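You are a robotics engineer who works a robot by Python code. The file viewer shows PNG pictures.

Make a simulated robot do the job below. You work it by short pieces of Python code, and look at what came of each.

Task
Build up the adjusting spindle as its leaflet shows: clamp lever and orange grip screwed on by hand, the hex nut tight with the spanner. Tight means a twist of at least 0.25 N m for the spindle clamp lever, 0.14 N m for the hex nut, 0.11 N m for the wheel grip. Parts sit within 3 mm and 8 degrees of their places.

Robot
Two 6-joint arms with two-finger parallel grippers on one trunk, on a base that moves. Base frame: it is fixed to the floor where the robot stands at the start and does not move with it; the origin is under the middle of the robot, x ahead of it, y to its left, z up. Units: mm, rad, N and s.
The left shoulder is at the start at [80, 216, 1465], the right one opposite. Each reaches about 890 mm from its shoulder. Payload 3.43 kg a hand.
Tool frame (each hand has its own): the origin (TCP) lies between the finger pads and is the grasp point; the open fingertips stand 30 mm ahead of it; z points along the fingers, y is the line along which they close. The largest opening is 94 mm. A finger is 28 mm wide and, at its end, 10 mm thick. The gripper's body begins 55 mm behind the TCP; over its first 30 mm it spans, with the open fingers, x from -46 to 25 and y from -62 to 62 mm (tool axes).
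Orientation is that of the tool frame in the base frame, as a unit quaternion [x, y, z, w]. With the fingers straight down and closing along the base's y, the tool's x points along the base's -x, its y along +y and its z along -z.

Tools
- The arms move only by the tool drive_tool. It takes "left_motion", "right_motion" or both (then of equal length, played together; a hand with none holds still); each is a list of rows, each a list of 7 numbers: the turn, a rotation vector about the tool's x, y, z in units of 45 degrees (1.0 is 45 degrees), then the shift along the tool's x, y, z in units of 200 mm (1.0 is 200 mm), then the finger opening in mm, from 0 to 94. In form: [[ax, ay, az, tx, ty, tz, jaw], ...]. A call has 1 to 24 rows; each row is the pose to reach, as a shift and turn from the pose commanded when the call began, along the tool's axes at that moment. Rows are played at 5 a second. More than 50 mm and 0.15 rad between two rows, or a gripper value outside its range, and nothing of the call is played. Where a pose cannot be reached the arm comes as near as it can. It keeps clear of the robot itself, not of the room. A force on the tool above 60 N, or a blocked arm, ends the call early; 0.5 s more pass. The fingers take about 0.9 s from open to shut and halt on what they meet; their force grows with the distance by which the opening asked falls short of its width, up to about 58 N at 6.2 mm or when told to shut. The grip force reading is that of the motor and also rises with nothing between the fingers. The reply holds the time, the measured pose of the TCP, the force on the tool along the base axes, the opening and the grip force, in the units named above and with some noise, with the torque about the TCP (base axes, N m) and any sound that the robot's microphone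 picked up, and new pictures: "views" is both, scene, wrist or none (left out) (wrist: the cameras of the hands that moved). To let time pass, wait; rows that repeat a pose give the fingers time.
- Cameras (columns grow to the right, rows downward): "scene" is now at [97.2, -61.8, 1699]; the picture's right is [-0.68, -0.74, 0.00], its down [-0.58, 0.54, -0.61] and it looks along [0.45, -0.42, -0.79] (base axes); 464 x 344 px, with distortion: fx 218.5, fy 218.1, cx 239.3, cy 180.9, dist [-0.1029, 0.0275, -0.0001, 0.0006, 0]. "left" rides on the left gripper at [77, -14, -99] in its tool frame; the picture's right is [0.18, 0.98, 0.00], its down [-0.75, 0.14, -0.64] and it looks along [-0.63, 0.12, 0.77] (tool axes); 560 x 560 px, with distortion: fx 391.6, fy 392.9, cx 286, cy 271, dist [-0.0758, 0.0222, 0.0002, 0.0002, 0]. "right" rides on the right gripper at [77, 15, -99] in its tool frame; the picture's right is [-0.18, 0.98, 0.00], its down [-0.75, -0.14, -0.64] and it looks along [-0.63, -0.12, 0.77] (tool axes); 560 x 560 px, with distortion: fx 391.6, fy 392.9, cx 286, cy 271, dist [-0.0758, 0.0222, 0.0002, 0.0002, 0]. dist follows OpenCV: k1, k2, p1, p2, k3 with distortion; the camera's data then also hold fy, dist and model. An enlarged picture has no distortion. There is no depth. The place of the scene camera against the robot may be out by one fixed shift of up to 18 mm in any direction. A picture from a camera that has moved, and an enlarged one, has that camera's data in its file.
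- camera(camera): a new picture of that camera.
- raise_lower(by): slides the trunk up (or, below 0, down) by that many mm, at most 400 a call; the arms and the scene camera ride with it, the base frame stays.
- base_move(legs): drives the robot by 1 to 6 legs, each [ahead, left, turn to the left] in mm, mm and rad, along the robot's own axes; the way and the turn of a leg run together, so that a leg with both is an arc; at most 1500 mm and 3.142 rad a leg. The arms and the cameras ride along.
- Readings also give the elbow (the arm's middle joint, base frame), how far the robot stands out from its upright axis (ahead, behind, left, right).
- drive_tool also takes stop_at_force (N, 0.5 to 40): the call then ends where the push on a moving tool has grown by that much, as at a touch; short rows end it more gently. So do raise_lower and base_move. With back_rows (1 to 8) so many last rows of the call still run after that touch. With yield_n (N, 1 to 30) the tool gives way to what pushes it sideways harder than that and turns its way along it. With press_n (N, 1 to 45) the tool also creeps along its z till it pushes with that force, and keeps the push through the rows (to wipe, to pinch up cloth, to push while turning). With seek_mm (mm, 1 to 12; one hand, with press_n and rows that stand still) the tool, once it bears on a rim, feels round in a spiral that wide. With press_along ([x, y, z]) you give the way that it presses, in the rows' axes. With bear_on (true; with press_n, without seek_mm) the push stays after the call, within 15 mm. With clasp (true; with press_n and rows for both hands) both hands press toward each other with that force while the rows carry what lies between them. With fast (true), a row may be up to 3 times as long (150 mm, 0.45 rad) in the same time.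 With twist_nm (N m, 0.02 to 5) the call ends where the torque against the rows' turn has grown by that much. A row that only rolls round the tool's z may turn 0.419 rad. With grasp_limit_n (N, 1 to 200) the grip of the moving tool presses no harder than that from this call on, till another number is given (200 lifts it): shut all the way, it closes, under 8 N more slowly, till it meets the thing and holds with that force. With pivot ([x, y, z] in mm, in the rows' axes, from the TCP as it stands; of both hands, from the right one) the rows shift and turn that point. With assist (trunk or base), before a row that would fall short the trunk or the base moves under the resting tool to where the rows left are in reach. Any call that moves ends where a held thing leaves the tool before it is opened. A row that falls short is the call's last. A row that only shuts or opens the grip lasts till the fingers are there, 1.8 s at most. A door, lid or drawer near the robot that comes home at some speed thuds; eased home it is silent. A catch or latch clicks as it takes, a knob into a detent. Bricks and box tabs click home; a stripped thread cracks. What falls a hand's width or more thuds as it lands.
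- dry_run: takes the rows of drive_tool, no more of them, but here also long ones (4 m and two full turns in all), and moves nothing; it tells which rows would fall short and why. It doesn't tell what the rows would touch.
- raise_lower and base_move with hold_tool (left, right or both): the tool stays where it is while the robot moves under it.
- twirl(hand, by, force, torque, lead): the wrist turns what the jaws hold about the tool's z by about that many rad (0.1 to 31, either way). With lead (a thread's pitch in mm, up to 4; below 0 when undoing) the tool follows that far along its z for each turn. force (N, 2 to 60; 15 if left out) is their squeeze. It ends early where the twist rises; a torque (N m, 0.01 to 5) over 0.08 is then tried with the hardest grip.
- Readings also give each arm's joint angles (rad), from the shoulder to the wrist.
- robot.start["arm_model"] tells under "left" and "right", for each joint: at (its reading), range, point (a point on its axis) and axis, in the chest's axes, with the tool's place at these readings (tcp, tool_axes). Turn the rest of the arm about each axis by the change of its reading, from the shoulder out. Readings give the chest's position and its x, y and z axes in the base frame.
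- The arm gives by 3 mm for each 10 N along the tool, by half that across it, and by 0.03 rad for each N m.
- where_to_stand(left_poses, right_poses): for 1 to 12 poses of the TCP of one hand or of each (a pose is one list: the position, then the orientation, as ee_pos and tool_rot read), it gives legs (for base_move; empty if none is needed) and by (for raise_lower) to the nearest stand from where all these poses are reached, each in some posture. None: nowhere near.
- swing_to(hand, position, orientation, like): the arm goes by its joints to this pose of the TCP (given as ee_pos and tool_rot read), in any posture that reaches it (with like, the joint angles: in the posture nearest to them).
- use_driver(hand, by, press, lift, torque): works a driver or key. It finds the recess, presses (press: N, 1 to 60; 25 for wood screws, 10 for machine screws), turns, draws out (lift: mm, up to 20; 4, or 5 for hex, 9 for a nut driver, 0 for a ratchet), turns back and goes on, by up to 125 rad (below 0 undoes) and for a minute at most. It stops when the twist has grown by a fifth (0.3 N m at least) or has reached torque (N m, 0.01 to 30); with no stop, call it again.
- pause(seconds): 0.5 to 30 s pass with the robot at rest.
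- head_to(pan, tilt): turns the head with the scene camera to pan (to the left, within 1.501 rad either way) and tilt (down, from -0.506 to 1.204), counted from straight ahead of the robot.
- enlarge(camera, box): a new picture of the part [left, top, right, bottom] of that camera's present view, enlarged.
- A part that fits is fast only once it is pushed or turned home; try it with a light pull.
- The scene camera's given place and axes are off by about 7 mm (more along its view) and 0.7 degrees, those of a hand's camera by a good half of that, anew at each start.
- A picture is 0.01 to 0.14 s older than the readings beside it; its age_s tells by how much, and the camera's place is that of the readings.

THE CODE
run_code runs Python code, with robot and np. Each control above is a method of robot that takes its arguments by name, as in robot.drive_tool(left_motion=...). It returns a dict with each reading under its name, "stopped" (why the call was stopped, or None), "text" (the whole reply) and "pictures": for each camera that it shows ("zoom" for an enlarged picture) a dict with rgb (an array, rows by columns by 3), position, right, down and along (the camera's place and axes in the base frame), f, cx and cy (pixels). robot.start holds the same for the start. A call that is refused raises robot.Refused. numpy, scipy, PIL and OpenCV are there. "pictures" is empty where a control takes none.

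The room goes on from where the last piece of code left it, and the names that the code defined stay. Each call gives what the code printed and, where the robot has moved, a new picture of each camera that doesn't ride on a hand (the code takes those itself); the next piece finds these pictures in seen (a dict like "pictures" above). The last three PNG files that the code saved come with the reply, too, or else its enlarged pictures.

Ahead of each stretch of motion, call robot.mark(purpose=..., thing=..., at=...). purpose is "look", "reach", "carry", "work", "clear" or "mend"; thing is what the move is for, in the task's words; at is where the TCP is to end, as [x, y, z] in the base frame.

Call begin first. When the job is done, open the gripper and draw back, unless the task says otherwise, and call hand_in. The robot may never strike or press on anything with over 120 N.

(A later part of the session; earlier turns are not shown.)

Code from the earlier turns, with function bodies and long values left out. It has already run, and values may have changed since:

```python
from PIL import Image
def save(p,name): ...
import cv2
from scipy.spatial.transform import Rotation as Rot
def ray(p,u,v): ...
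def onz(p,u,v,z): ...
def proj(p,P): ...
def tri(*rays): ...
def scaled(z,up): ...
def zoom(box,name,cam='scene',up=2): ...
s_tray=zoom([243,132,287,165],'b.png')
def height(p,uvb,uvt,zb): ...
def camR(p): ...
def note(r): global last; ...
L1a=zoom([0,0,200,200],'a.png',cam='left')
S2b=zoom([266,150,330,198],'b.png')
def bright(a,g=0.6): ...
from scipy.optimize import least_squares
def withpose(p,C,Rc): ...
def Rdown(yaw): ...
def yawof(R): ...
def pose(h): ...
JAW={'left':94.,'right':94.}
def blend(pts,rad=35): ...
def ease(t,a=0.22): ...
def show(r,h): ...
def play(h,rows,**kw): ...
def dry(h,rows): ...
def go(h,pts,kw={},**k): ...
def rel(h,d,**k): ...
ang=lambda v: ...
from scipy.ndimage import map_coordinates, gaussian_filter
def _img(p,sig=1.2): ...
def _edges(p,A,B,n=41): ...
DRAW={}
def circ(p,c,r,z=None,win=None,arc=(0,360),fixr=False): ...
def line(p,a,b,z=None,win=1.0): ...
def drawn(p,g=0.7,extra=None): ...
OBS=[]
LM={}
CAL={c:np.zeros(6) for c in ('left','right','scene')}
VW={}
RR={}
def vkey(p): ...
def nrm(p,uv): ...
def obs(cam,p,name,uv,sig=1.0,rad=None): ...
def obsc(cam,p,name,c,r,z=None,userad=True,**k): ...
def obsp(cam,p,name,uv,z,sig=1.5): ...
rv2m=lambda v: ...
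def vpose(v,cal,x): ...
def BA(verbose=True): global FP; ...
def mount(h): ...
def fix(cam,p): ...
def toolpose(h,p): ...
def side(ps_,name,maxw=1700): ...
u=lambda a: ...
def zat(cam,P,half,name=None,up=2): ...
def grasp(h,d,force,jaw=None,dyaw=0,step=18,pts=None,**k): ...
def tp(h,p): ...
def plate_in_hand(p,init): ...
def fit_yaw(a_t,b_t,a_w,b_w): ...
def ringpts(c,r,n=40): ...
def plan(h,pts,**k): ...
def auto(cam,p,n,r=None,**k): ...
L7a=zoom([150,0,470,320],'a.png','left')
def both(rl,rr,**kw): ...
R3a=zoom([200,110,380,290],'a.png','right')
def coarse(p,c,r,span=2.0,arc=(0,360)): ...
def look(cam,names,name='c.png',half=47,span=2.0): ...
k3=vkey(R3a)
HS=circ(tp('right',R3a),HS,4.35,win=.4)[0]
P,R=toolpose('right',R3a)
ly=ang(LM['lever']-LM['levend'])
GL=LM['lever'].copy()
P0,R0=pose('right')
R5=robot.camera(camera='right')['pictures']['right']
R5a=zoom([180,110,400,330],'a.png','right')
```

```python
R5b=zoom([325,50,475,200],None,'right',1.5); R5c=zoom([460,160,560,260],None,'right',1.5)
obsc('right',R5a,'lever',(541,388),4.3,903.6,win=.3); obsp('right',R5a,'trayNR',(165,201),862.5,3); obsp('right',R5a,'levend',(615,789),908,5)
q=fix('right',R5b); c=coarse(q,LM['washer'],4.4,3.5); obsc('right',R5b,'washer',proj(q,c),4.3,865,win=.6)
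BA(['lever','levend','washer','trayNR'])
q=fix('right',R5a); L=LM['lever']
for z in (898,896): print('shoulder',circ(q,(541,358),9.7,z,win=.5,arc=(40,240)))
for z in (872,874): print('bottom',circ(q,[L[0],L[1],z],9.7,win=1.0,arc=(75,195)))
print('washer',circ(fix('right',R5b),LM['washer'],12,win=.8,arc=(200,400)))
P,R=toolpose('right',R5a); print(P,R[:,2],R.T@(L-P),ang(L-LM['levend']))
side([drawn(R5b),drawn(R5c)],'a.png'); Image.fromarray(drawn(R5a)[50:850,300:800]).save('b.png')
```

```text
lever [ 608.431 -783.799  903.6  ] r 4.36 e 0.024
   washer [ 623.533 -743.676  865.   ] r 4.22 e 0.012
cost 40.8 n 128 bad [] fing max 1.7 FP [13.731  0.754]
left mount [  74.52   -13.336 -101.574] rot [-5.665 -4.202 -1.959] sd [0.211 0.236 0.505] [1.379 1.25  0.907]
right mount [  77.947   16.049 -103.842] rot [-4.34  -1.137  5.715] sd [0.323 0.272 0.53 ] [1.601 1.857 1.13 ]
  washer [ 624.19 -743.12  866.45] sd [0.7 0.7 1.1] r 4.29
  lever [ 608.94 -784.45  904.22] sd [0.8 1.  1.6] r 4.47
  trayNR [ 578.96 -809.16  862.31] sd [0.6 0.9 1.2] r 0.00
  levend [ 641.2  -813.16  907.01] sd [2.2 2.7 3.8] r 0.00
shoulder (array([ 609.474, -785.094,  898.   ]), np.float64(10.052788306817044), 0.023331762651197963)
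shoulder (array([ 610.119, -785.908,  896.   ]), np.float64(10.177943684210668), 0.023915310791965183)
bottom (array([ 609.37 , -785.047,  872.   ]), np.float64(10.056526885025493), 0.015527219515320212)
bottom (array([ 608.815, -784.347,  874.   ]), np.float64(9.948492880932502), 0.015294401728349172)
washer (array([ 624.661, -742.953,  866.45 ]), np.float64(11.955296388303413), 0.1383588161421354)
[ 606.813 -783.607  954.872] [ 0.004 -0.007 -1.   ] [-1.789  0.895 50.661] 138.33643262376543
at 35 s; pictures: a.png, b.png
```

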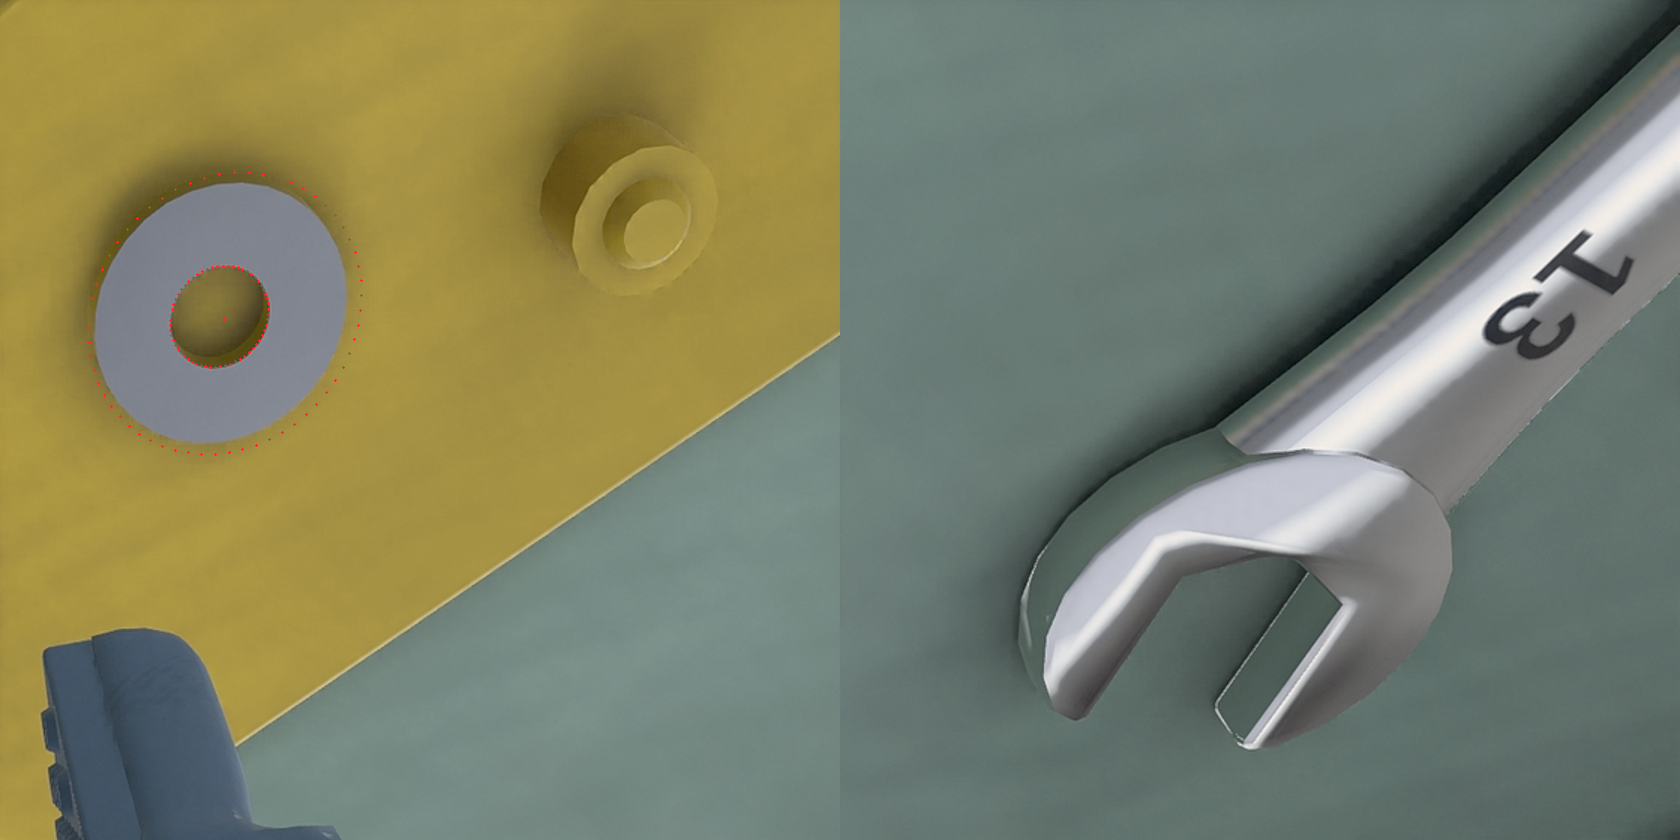

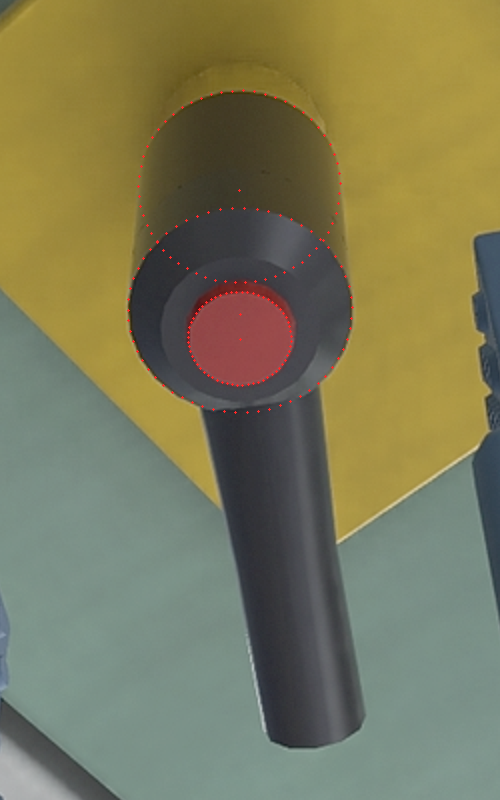

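```python
def tilted(h,zx,zy):
    P,R=pose(h); R=Rdown(yawof(R)); return P,Rot.from_rotvec(np.cross([0,0,-1],[zx,zy,-1])).as_matrix()@R
P,R=toolpose('right',R5a); d=LM['lever']-P; d[2]=908.3-P[2]; print(d)
r=grasp('right',d,35,jaw=32,start=tilted('right',.002,-.003),rot=(0,.6))
R6a=zoom([180,110,400,330],'a.png','right')
look('right',['washer'],None); q=tp('right',R6a)
for z in (3,5): print(circ(q,coarse(q,[0,0,z],4.47,2),4.47,win=.25))
```

```text
[  2.123  -0.841 -46.572]
5 rows: every row is in reach
t 37.5 stop: None | P [ 610.3 -784.2  908. ] [ 609.9 -784.4  907.9] yaw 139.40 zax [-0.001  0.001] F [0.0, -0.7, 0.3] M [-0.01, 0.04, 0.03] w 18.9 g 33.6 q [0.141, 0.588, 0.0, 0.735, 0.0, -1.325, 0.147] chest [178.2, -271.6, 1506.7]
   right joints allow a turn about the tool's z of : [2.793, -3.142]
   washer r 4.30 e 0.011 moved [-5.9  0.5]
(array([0.462, 0.106, 3.   ]), np.float64(4.439709284063451), 0.027137428254355278)
(array([-0.989, -0.193,  5.   ]), np.float64(4.5233886634359015), 0.026168994185537642)
at 38 s; pictures: scene, a.png
```

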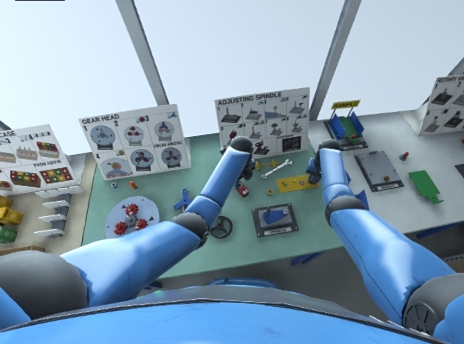

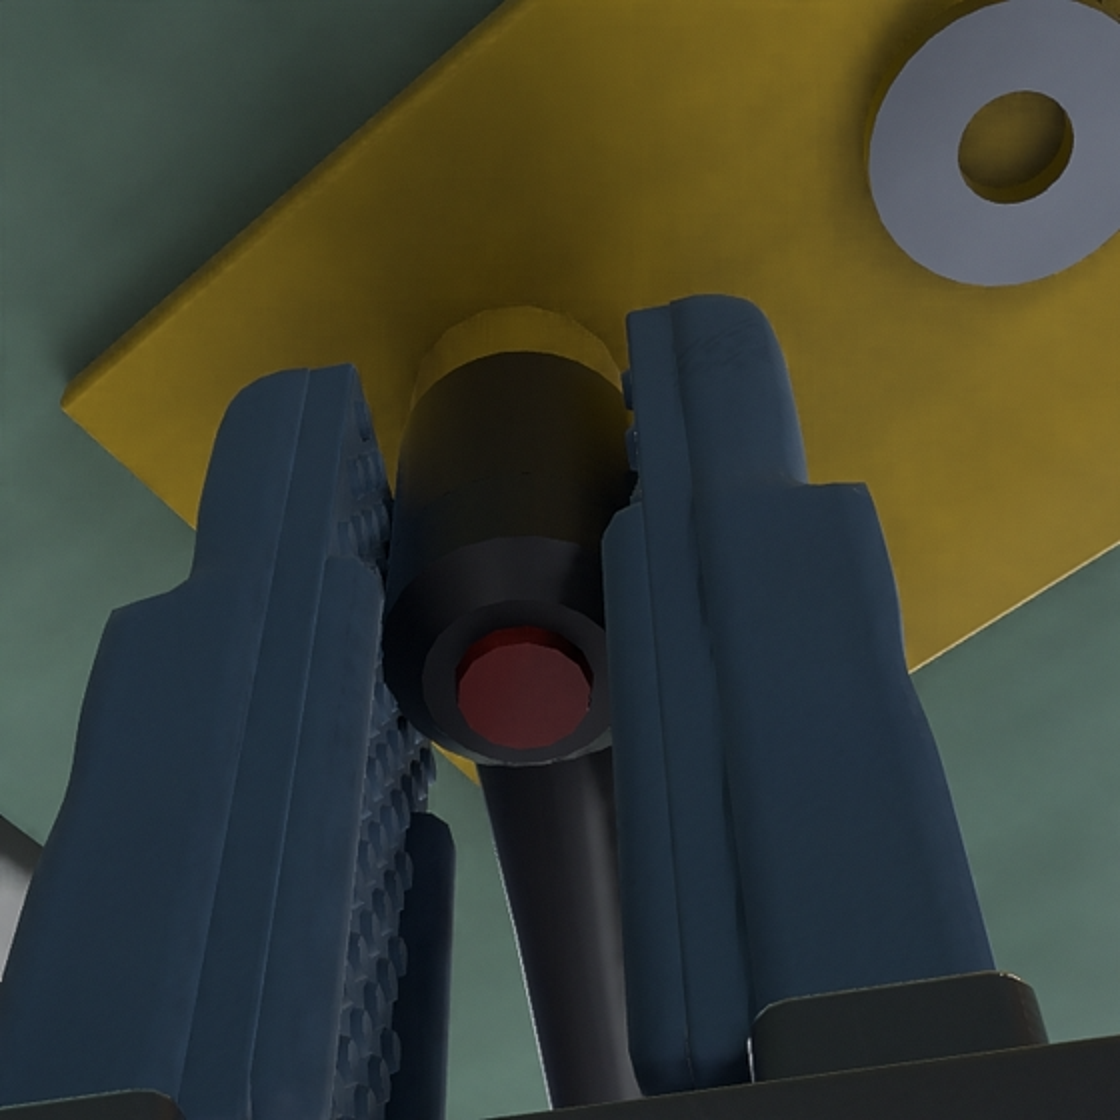

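```python
import inspect
def _plan(h,pts,dyaw=0,Rend=None,jaw=None,step=38,rot=(0,1),jw=(0,0.7),rad=35,level=True,n=None,start=None,lin=False,amax=0.147):
    P0,R0=start or pose(h); f,L=blend([P0]+list(pts),rad); j0=JAW[h]; j1=j0 if jaw is None else jaw
    Rz=lambda a:Rot.from_rotvec([0,0,np.radians(a)]).as_matrix()
    Re=Rend if Rend is not None else (Rdown(yawof(R0)+dyaw) if level else Rz(dyaw)@R0)
    res=Rot.from_matrix((Rz(dyaw)@R0).T@Re).as_rotvec()
    for N in ([n] if n else range(2,80)):
        rows=[];Pp,Rp=P0,R0;ok=True;prev=np.zeros(3)
        for i in range(1,N+1):
            uu=ease(i/N); P=f(uu); w=float(np.clip(((i/N if lin else uu)-rot[0])/(rot[1]-rot[0]),0,1))
            R=Rz(dyaw*w)@R0@Rot.from_rotvec(res*w).as_matrix()
            if np.linalg.norm(P-Pp)>step or Rot.from_matrix(Rp.T@R).magnitude()>amax: ok=False
            rv=Rot.from_matrix(R0.T@R).as_rotvec(); m=np.linalg.norm(rv)
            if m>1e-6:
                alt=rv*(1-2*np.pi/m)
                if np.linalg.norm(alt-prev)<np.linalg.norm(rv-prev): rv=alt
            prev=rv; Pp,Rp=P,R
            rows.append([*(rv/(np.pi/4)),*(R0.T@(P-P0)/200),j0+(j1-j0)*float(np.clip((uu-jw[0])/(jw[1]-jw[0]),0,1))])
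        if ok or n: return [[float(x) for x in r] for r in rows]
T=LM['stud'].copy(); T[2]=977.5
robot.mark(purpose='carry',thing='clamp lever',at=[float(T[0]),float(T[1]),951.])
P0,R0=pose('right')
r=go('right',[P0+[0,0,78],T+[8,-16,8],T],dyaw=330-yawof(R0),lin=True,rad=45)
R7=robot.camera(camera='right')['pictures']['right']; save(R7,'b.png'); R7a=zoom([180,110,400,330],'a.png','right')
```

```text
23 rows: every row is in reach
t 42.5 stop: None | P [ 518.1 -595.9  978. ] [ 517.6 -596.5  977.2] yaw -30.04 zax [-0.003 -0.001] F [0.0, 0.4, 0.7] M [0.05, 0.0, 0.01] w 18.9 g 32.2 q [-0.161, 0.04, 0.0, 1.758, -0.002, -1.799, -2.878] chest [178.0, -271.4, 1506.7]
   right joints allow a turn about the tool's z of : [5.76, 0.0]
at 43 s; pictures: scene, b.png, a.png
```

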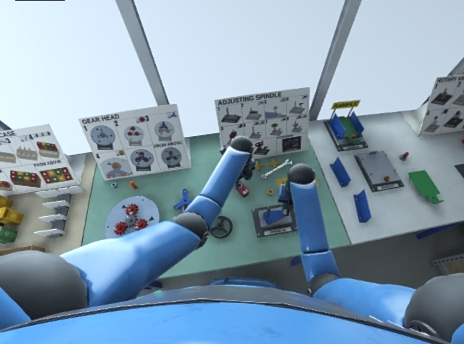

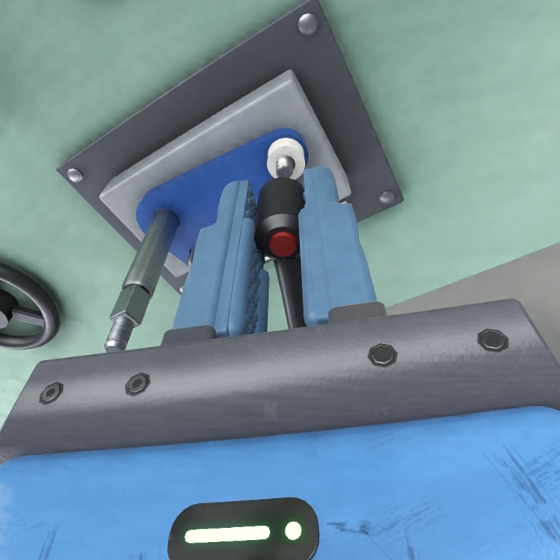

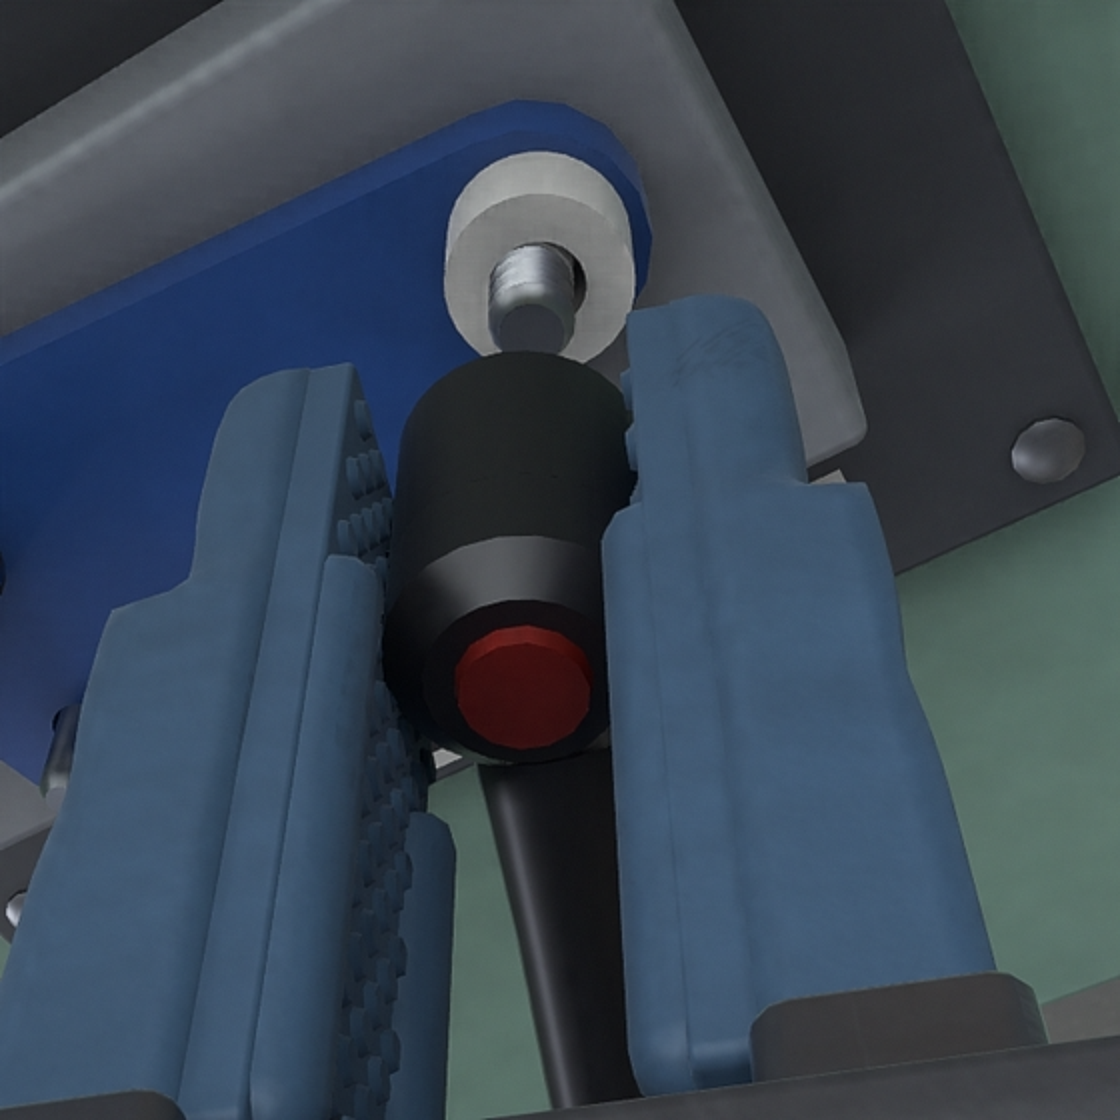

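```python
look('right',['rivFR','rivFL','rivNR'],'a.png',span=3)
obsc('right',R7a,'stud',(531,335),2.97,917.7,win=.2,userad=False,arc=(-130,70),fixr=True)
BA(['stud','lever'])
def lever_in_hand(p):
    q=tp('right',p)
    c,r_,e=circ(q,coarse(q,[0,0,3.7],4.47,1.5),4.47,win=.2); print('cap',c,r_,e)
    c2,r2,e=circ(q,[0,0,34.7],10,win=.9,arc=(-75,55),fixr=True); print('bottom',c2,e); return c2
HL=lever_in_hand(R7a)
P,R=toolpose('right',R7a); print(P,R[:,2],LM['stud']-(P+R@HL))
Image.fromarray(drawn(R7a)[100:800,300:800]).save('b.png')
```

```text
rivFR r 4.40 e 0.027 moved [  3.4 -14.1]
   rivFL r 4.40 e 0.031 moved [ 5.1 -9.8]
   rivNR r 4.40 e 0.033 moved [  1.  -13.7]
   stud [ 518.852 -597.661  917.7  ] r 2.97 e 0.020
cost 42.7 n 133 bad [] fing max 1.7 FP [13.714  0.704]
left mount [  74.438  -13.316 -101.393] rot [-5.769 -4.23  -1.982] sd [0.201 0.227 0.466] [1.334 1.183 0.893]
right mount [  77.85    16.134 -103.695] rot [-4.407 -1.731  5.567] sd [0.258 0.259 0.486] [1.543 1.495 1.012]
  stud [ 515.42 -596.37  917.25] sd [0.3 0.3 0.5] r 2.97
  lever [ 609.01 -784.66  903.98] sd [0.7 0.9 1.5] r 4.48
cap [-0.041  0.039  3.7  ] 4.468355149417532 0.029155233679349912
bottom [ 0.117 -0.138 34.7  ] 0.023363760785429122
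[ 516.671 -596.723  977.109] [-0.004 -0.001 -1.   ] [ -1.286   0.338 -25.159]
at 43 s; pictures: a.png, b.png
```

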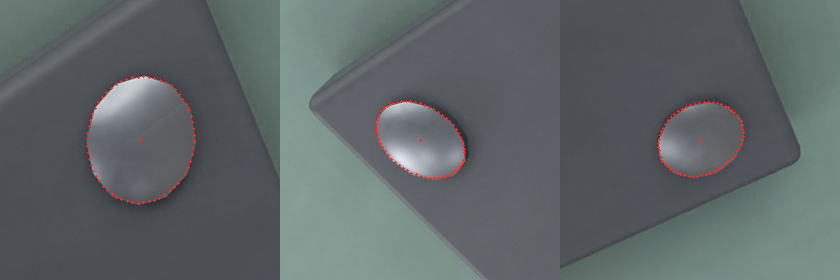

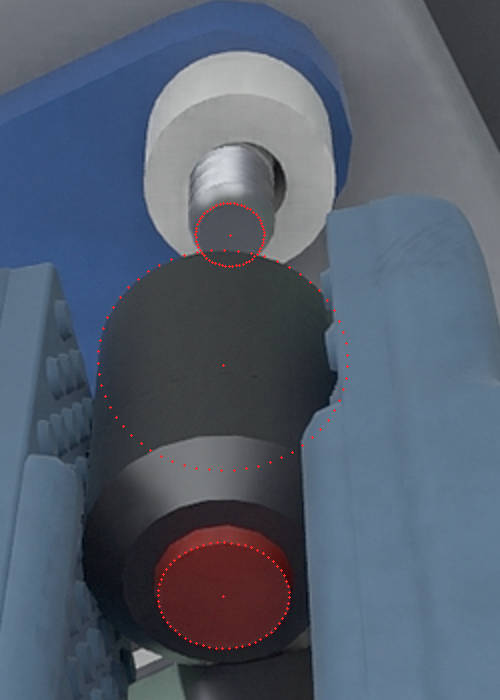

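```python
r=rel('right',[[-1.3,0.35,-8],[-1.3,0.35,-31]],step=4,kw=dict(stop_at_force=4))
def locate(h,names,name='c.png',span=3):
    """tool pose from known landmarks only (no change to the map)"""
    n0=list(OBS); look(h,names,name,span=span); p=robot.camera(camera=h)['pictures'][h]; k=vkey(p); v=VW[k]; ob=[o for o in OBS if o[0]==k]
    def f(x):
        C,R=vpose(v,CAL[h],x); out=[x/[.8,.8,.6,.0012,.0012,.0015]]
        for o in ob: d=R.T@(LM[o[1]]-C); out.append((d/np.linalg.norm(d)-o[2])/max(o[3],6e-4))
        return np.concatenate(out)
    s=least_squares(f,v['x'],x_scale='jac',loss='soft_l1',f_scale=2); v['x']=s.x
    P,R=toolpose(h,p); print('located',P.round(2),'yaw %.2f'%yawof(R),R[:2,2],'res',np.linalg.norm(s.fun[6:].reshape(-1,3),axis=1).round(1))
    LOC[k]=dict(v); OBS[:]=n0
    if not any(o[0]==k for o in OBS): del VW[k]
    return P,R
LOC={}
def fix(cam,p):
    v=VW.get(vkey(p)) or LOC.get(vkey(p)) or dict(C=np.array(p['position']),R=camR(p),x=np.zeros(6))
    return withpose(p,*vpose(v,CAL[cam],v['x']))
P,R=locate('right',['rivFR','rivFL','rivNR'],'a.png')
R8a=zoom([180,110,400,330],'b.png','right',1.5); HL=lever_in_hand(R8a); print(LM['stud']-(P+R@HL))
```

```text
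10 rows: every row is in reach
t 45.3 stop: stopped in row 10 (right hand): the force on the tool changed by as much as was asked; the commanded pose now lies on the row's line, as far along as the tool got | P [ 515.1 -594.3  946.3] [ 514.8 -595.2  946.9] yaw -30.26 zax [-0.005 -0.   ] F [0.4, 0.2, 1.1] M [0.07, 0.02, -0.01] w 18.9 g 33.1 q [-0.159, 0.031, 0.0, 1.67, 0.0, -1.705, -2.875] chest [177.9, -271.4, 1506.8]
   right joints allow a turn about the tool's z of : [5.76, 0.0]
   stopped in row 10 (right hand) : the force on the tool changed by as much as was asked; the commanded pose now lies on the row's line, as far along as the tool got
   rivFR r 4.44 e 0.025 moved [ 5.6 13.5]
   rivFL r 4.46 e 0.029 moved [ 1.8 13.8]
   rivNR r 4.45 e 0.030 moved [ 4. 11.]
located [ 515.33 -596.37  946.71] yaw -30.26 [-0.005  0.   ] res [0.3 0.8 0.1]
cap [0.162 0.077 3.7  ] 4.459395218864047 0.022940923965888427
bottom [ 0.064 -0.098 34.7  ] 0.01715199749508045
[ 0.15  -0.054  5.236]
at 45 s; pictures: scene, a.png, b.png
```

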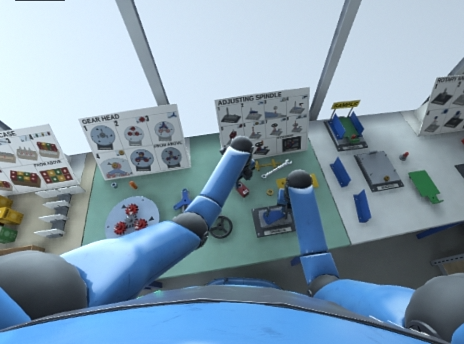

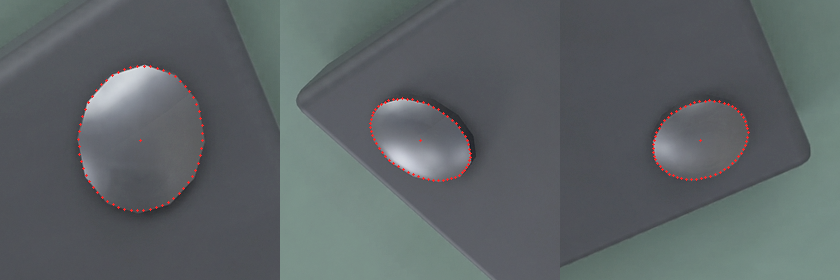

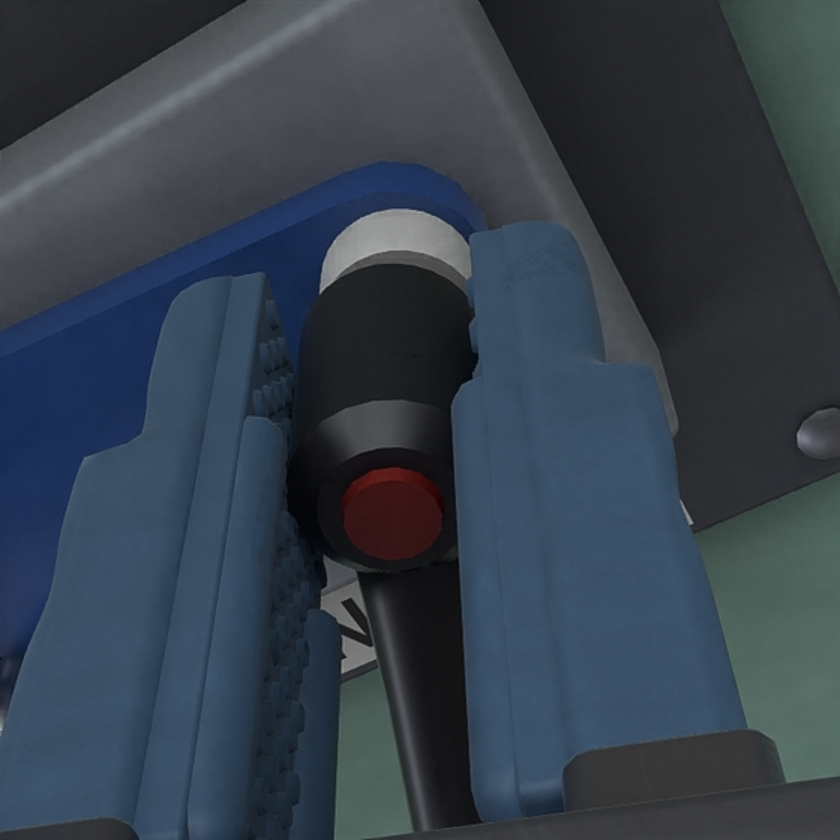

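```python
def roll(a,jaw,da=0.36,dz=0):
    n=int(np.ceil(abs(a)/da-1e-9)); return [[0,0,float(a*i/n/(np.pi/4)),0,0,float(dz*i/n/200),float(jaw)] for i in range(1,n+1)]
robot.mark(purpose='work',thing='clamp lever',at=[515.4,-596.4,944.])
rows=roll(5.76,0); dry('right',rows)
r=play('right',rows,press_n=5,twist_nm=0.25)
P,R=locate('right',['rivFR','rivFL','rivNR'],'a.png')
R9a=zoom([180,110,400,330],'b.png','right',1.5); HL=lever_in_hand(R9a); print(LM['stud']-(P+R@HL))
```

```text
16 rows: every row is in reach
t 49.4 stop: None | P [ 515.4 -595.2  944.7] [ 515.7 -595.9  944.6] yaw -0.48 zax [ 0. -0.] F [-0.7, 1.0, 5.8] M [0.02, 0.07, 0.08] w 18.9 g 33.1 q [-0.157, 0.03, 0.0, 1.667, 0.0, -1.698, 2.887] chest [177.3, -270.9, 1506.8]
   right joints allow a turn about the tool's z of : [0.0, -5.76]
   rivFR r 4.39 e 0.024 moved [  1.9 -11.5]
   rivFL r 4.41 e 0.027 moved [ -1.7 -17.4]
   rivNR r 4.34 e 0.035 moved [16.1  6.7]
located [ 515.25 -595.99  944.04] yaw -0.51 [0.001 0.   ] res [2.3 1.7 4.3]
cap [0.205 0.021 3.7  ] 4.47329552736786 0.01947318201672399
bottom [ 0.4    0.338 34.7  ] 0.09468036131837554
[-0.265 -0.047  7.912]
at 49 s; pictures: scene, a.png, b.png
```

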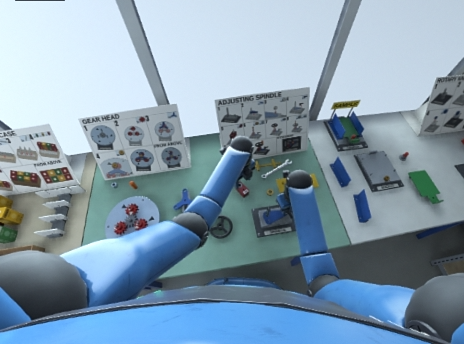

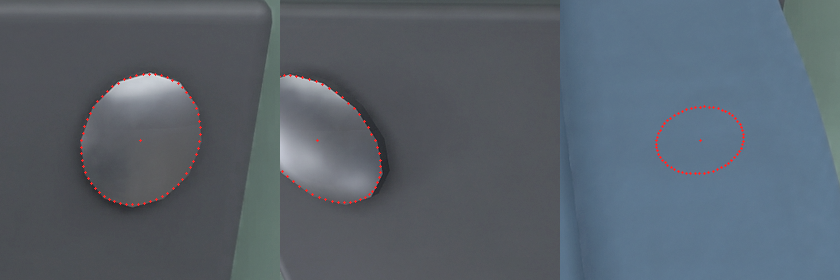

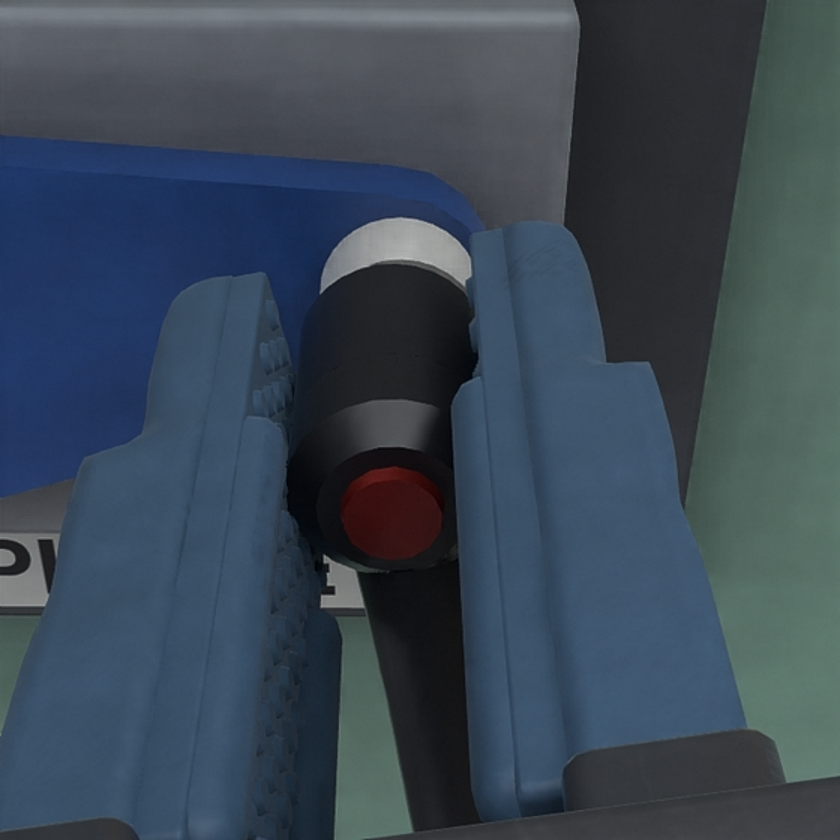

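```python
def gap(p):
    q=tp('right',p); g=cv2.cvtColor(p['rgb'],cv2.COLOR_RGB2GRAY).astype(float)
    d=q['position'][:2]/np.linalg.norm(q['position'][:2]); zs=np.arange(28,56,.1)
    uv=proj(q,np.c_[np.full(len(zs),9*d[0]),np.full(len(zs),9*d[1]),zs]); v=gaussian_filter(map_coordinates(g,[uv[:,1],uv[:,0]],order=1),2); gr=np.gradient(v)
    from scipy.signal import find_peaks
    i,_=find_peaks(np.abs(gr),height=1.0); print([(round(zs[k],1),round(gr[k],1)) for k in i])
gap(R8a); gap(R9a)
def regrip_rows(back,dz=0,lift=34,op=30.):
    a=lambda x:float(x/(np.pi/4))
    rows=[[0,0,0,0,0,0,op],[0,0,0,0,0,-lift*.55/200,op],[0,0,0,0,0,-lift/200,op]]
    n=int(np.ceil(back/0.41))
    rows+=[[0,0,a(-back*i/n),0,0,-lift/200,op] for i in range(1,n+1)]
    rows+=[[0,0,a(-back),0,0,(-lift*f_+dz*(1-f_))/200,op] for f_ in (.8,.35,0)]+[[0,0,a(-back),0,0,dz/200,0.]]
    return rows
rows=regrip_rows(np.pi,dz=-1.5); dry('right',rows)
r=play('right',rows,grasp_limit_n=55)
R10a=zoom([150,0,450,300],'b.png','right',1.5)
```

```text
[(np.float64(36.8), np.float64(8.1)), (np.float64(38.0), np.float64(1.2)), (np.float64(39.8), np.float64(12.8)), (np.float64(48.0), np.float64(-1.0)), (np.float64(50.0), np.float64(-13.5))]
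[(np.float64(36.7), np.float64(9.2)), (np.float64(37.6), np.float64(13.6)), (np.float64(38.4), np.float64(-1.2)), (np.float64(47.7), np.float64(-14.8))]
15 rows: every row is in reach
t 54.2 stop: None | P [ 516.9 -595.6  945.5] [ 517.  -595.9  945.4] yaw 179.91 zax [-0.003  0.001] F [0.3, 2.6, -0.3] M [0.09, -0.01, 0.02] w 18.6 g 58.2 q [-0.157, 0.033, 0.0, 1.663, 0.002, -1.698, -0.262] chest [177.0, -270.0, 1507.7]
   right joints allow a turn about the tool's z of : [3.142, -2.618]
at 54 s; pictures: scene, b.png
```

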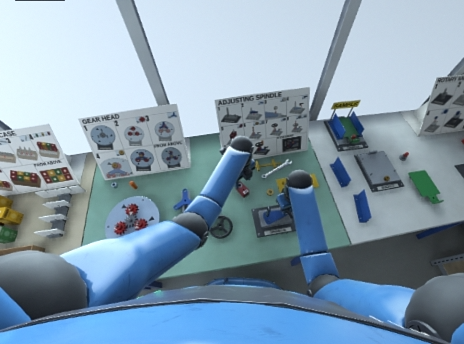

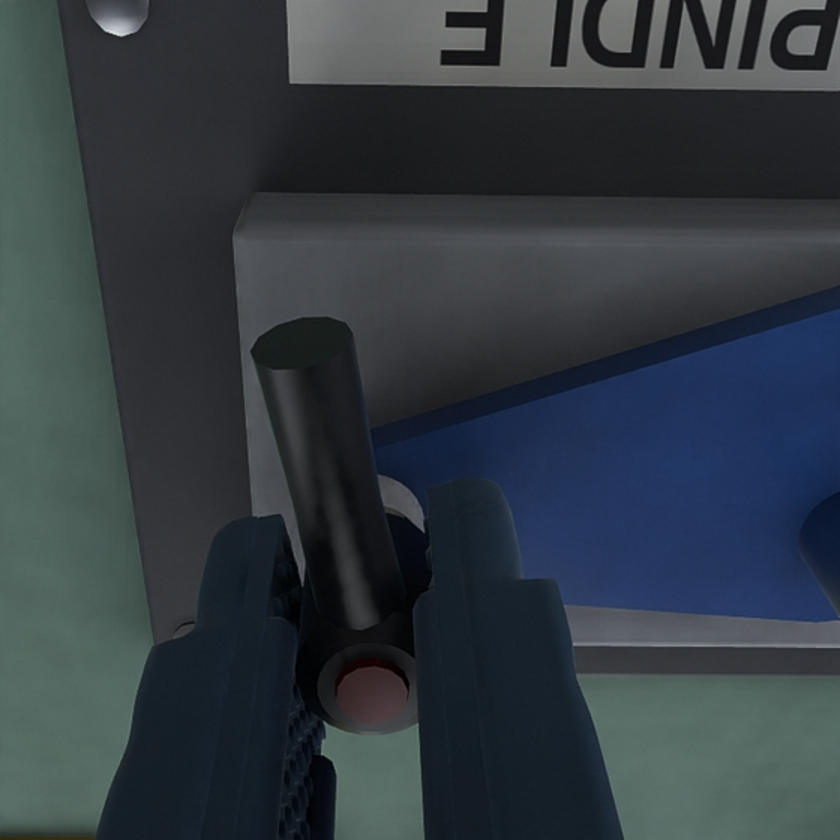

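```python
r=play('right',roll(np.pi,0,da=.3),press_n=4,twist_nm=0.4)
R11a=zoom([180,110,400,330],'b.png','right',1.5); gap(R11a); lever_in_hand(R11a)
```

```text
t 56.9 stop: None | P [ 515.4 -595.   943.4] [ 515.7 -595.7  943.6] yaw -0.32 zax [ 0.002 -0.   ] F [-0.3, 0.9, 4.0] M [0.05, 0.03, 0.05] w 18.6 g 58.5 q [-0.157, 0.028, 0.0, 1.665, 0.0, -1.691, 2.882] chest [176.8, -269.8, 1507.7]
   right joints allow a turn about the tool's z of : [0.0, -5.76]
[]
cap [-0.469 -0.081  3.7  ] 4.521445965051646 0.02397342295931093
bottom [ 0.079 -0.424 34.7  ] 0.13816604516718378
at 57 s; pictures: scene, b.png
```

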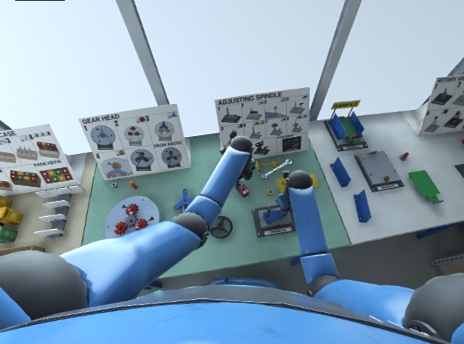

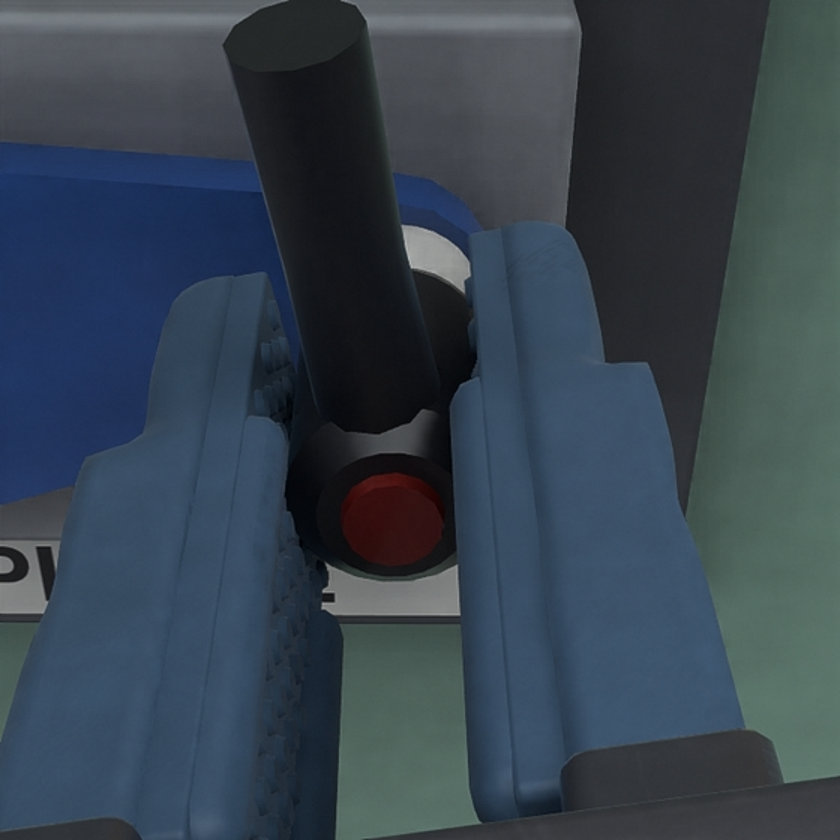

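```python
r=play('right',regrip_rows(np.pi,dz=-1.0),grasp_limit_n=35)
r=play('right',roll(np.pi,0,da=.131),press_n=4,twist_nm=0.18)
R12a=zoom([180,110,400,330],'b.png','right',1.5); gap(R12a); lever_in_hand(R12a)
```

```text
t 61.5 stop: None | P [ 516.6 -596.4  942.1] [ 517.1 -595.9  941.8] yaw 179.87 zax [-0.002  0.005] F [1.2, 3.3, 0.8] M [0.03, -0.02, -0.01] w 18.8 g 31.8 q [-0.155, 0.033, 0.0, 1.658, 0.003, -1.693, -0.262] chest [177.3, -270.2, 1507.7]
   right joints allow a turn about the tool's z of : [3.142, -2.618]
t 66.7 stop: None | P [ 516.2 -595.   941.7] [ 515.7 -595.9  942. ] yaw -0.04 zax [0.001 0.001] F [-3.7, 4.2, 3.1] M [0.03, 0.06, 0.01] w 18.8 g 31.7 q [-0.155, 0.03, 0.0, 1.658, 0.002, -1.688, 2.876] chest [176.0, -269.4, 1508.1]
   right joints allow a turn about the tool's z of : [0.0, -5.76]
[(np.float64(35.5), np.float64(20.4)), (np.float64(36.3), np.float64(-1.2)), (np.float64(45.2), np.float64(-18.0))]
cap [-0.791 -0.272  3.7  ] 4.552605452037966 0.025474021112288803
bottom [-0.558 -0.369 34.7  ] 0.028628190102622852
at 67 s; pictures: scene, b.png
```

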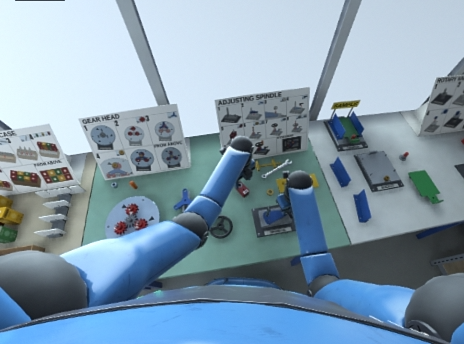

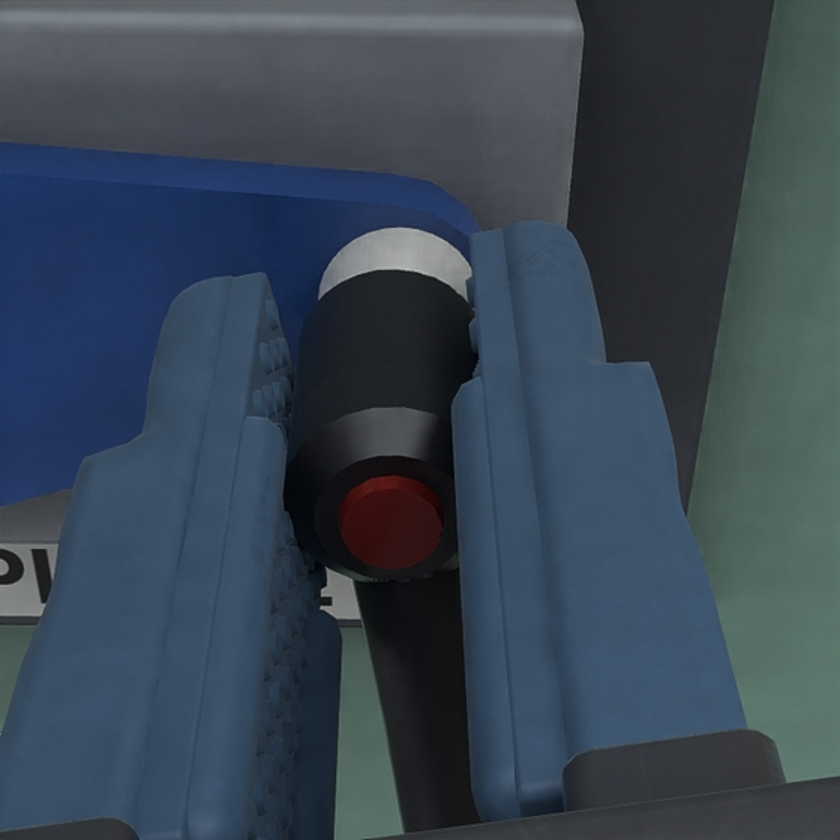

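```python
for k in range(4):
    rows=regrip_rows(np.pi,dz=-1.2)
    if k==0:
        for row in rows[2:]: row[3]+=-0.2/200; row[4]+=-0.5/200
    r=play('right',rows,grasp_limit_n=35)
    if r['stopped'] or abs(r['right_width']-18.8)>1: break
    r=play('right',roll(np.pi,0,da=.25 if k==0 else .131),press_n=4,twist_nm=0.18)
    p=zoom([180,110,400,330],'b.png','right',1.5); gap(p)
    if r['stopped']: break
```

```text
t 72.0 stop: None | P [ 516.5 -596.2  942. ] [ 516.  -595.8  941.8] yaw 179.89 zax [-0.     0.005] F [0.1, 2.5, 0.3] M [0.02, 0.01, 0.01] w 18.8 g 31.5 q [-0.155, 0.031, 0.0, 1.658, 0.003, -1.689, -0.264] chest [177.1, -270.3, 1507.2]
   right joints allow a turn about the tool's z of : [3.142, -2.618]
t 75.1 stop: None | P [ 516.8 -595.4  940.9] [ 516.3 -595.9  941.5] yaw -0.05 zax [ 0.001 -0.004] F [0.9, 2.9, 2.0] M [0.02, 0.03, 0.04] w 18.8 g 31.4 q [-0.159, 0.03, 0.0, 1.656, -0.002, -1.684, 2.88] chest [176.9, -270.2, 1507.1]
   right joints allow a turn about the tool's z of : [0.0, -5.76]
[]
t 79.7 stop: None | P [ 516.3 -596.9  940.5] [ 516.3 -596.8  939.5] yaw 179.90 zax [ 0.002 -0.   ] F [-0.1, 1.5, 0.3] M [0.05, -0.09, 0.03] w 19.3 g 31.2 q [-0.159, 0.028, 0.0, 1.655, -0.002, -1.682, -0.26] chest [177.6, -270.7, 1508.3]
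   right joints allow a turn about the tool's z of : [3.142, -2.618]
t 84.9 stop: None | P [ 516.7 -596.   939.4] [ 516.4 -596.   939.4] yaw -0.19 zax [0. 0.] F [1.8, 2.8, 4.3] M [0.06, 0.08, 0.07] w 19.3 g 31.2 q [-0.157, 0.031, 0.0, 1.648, 0.002, -1.679, 2.882] chest [177.2, -270.3, 1507.8]
   right joints allow a turn about the tool's z of : [0.0, -5.76]
[(np.float64(31.6), np.float64(21.7)), (np.float64(32.3), np.float64(-1.7)), (np.float64(38.7), np.float64(-1.1)), (np.float64(39.3), np.float64(1.7)), (np.float64(40.1), np.float64(-18.0)), (np.float64(45.5), np.float64(1.0)), (np.float64(53.7), np.float64(2.1))]
t 89.9 stop: None | P [ 513.5 -596.1  938.9] [ 513.7 -596.3  939. ] yaw 179.79 zax [0.004 0.002] F [0.1, 2.5, 0.4] M [0.03, -0.03, 0.0] w 19.3 g 31.5 q [-0.154, 0.024, 0.0, 1.655, 0.003, -1.677, -0.262] chest [177.4, -270.3, 1507.8]
   right joints allow a turn about the tool's z of : [3.142, -2.618]
t 95.1 stop: None | P [ 517.7 -595.8  939.7] [ 517.4 -596.3  938.6] yaw 0.16 zax [-0.002 -0.002] F [3.8, 3.5, 2.1] M [-0.05, 0.13, 0.03] w 19.3 g 31.7 q [-0.159, 0.033, 0.0, 1.644, -0.002, -1.679, 2.878] chest [178.7, -270.3, 1507.1]
   right joints allow a turn about the tool's z of : [0.0, -5.76]
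[]
t 99.8 stop: None | P [ 515.4 -595.2  937.6] [ 515.  -595.4  937.2] yaw 179.69 zax [0.003 0.001] F [1.1, 2.7, 1.6] M [0.03, 0.06, -0.01] w 19.3 g 30.6 q [-0.155, 0.026, 0.0, 1.648, 0.0, -1.672, -0.258] chest [178.6, -270.2, 1507.9]
   right joints allow a turn about the tool's z of : [3.142, -2.618]
t 105.0 stop: None | P [ 517.9 -596.5  937.1] [ 517.3 -596.3  936.8] yaw 0.03 zax [-0. -0.] F [4.3, 3.5, 2.3] M [0.0, 0.07, 0.05] w 19.1 g 34.3 q [-0.157, 0.031, 0.0, 1.641, 0.0, -1.672, 2.878] chest [178.4, -270.6, 1505.8]
   right joints allow a turn about the tool's z of : [0.0, -5.76]
[(np.float64(29.2), np.float64(19.6)), (np.float64(36.3), np.float64(-15.3)), (np.float64(41.8), np.float64(1.2)), (np.float64(49.9), np.float64(2.9))]
at 105 s; pictures: scene, b.png
```

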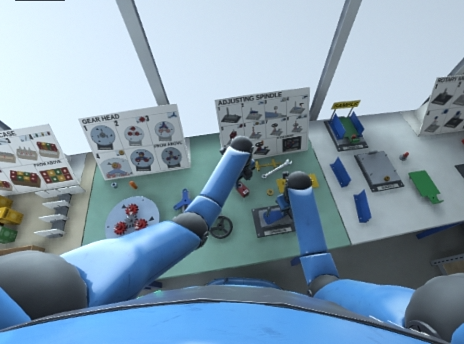

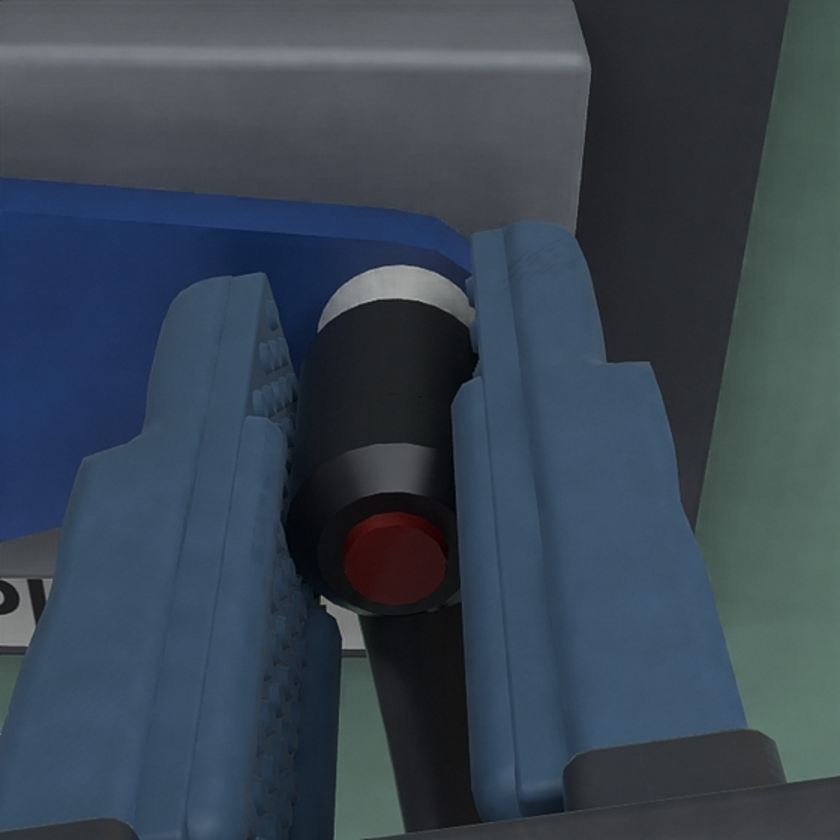

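```python
P,R=locate('right',['rivFR'],'a.png')
R13a=zoom([180,110,400,330],None,'right',2)
def ringz(p,c0,r0,arc,h='right',win=1.2):
    q=tp(h,p); c,r_,e=circ(q,c0,r0,win=win,arc=arc); C=q['position']; c=C+(c-C)*r0/r_; print('   ring r',r0,c,'e %.3f'%e); return c
for p,uvc,uvh,uvs in [(R8a,(392,520),(392,264),(397,209)),(R9a,(392,520),(392,264),(399,218)),(R12a,(391,528),(391,270),(397,227)),(R13a,(527,753),(522,399),(528,354))]:
    q=tp('right',p); d=q['position']*[1,1,0]/np.linalg.norm(q['position'][:2])
    c=ringz(p,coarse(q,onz(q,*uvc,2),4.47,.8),4.47,(0,360),win=.2)
    o,dd=ray(q,*uvh); t=((c+10*d-o)@d)/(dd@d); zh=(o+t*dd)[2]
    o,dd=ray(q,*uvs); t=((c+8.95*d-o)@d)/(dd@d); zs_=(o+t*dd)[2]
    print('hub bottom',zh,'spacer bottom',zs_,'diff',zs_-zh)
Sx=zoom([268,196,308,226],'b.png')
```

```text
rivFR r 4.41 e 0.025 moved [-3.6 -0.6]
located [ 516.58 -596.36  936.56] yaw 0.06 [-0.    -0.001] res [0.1]
   ring r 4.47 [-0.103  0.013  4.053] e 0.024
hub bottom 34.77865129014475 spacer bottom 50.1170760697124 diff 15.338424779567646
   ring r 4.47 [0.266 0.034 3.616] e 0.021
hub bottom 34.050603686490774 spacer bottom 47.05328874590083 diff 13.002685059410055
   ring r 4.47 [0.642 0.029 1.738] e 0.028
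hub bottom 32.00572747043498 spacer bottom 44.046348918409905 diff 12.040621447974928
   ring r 4.47 [-0.872  0.077 -1.621] e 0.026
hub bottom 28.65583863254244 spacer bottom 38.035275872192756 diff 9.379437239650315
at 105 s; pictures: a.png, b.png
```

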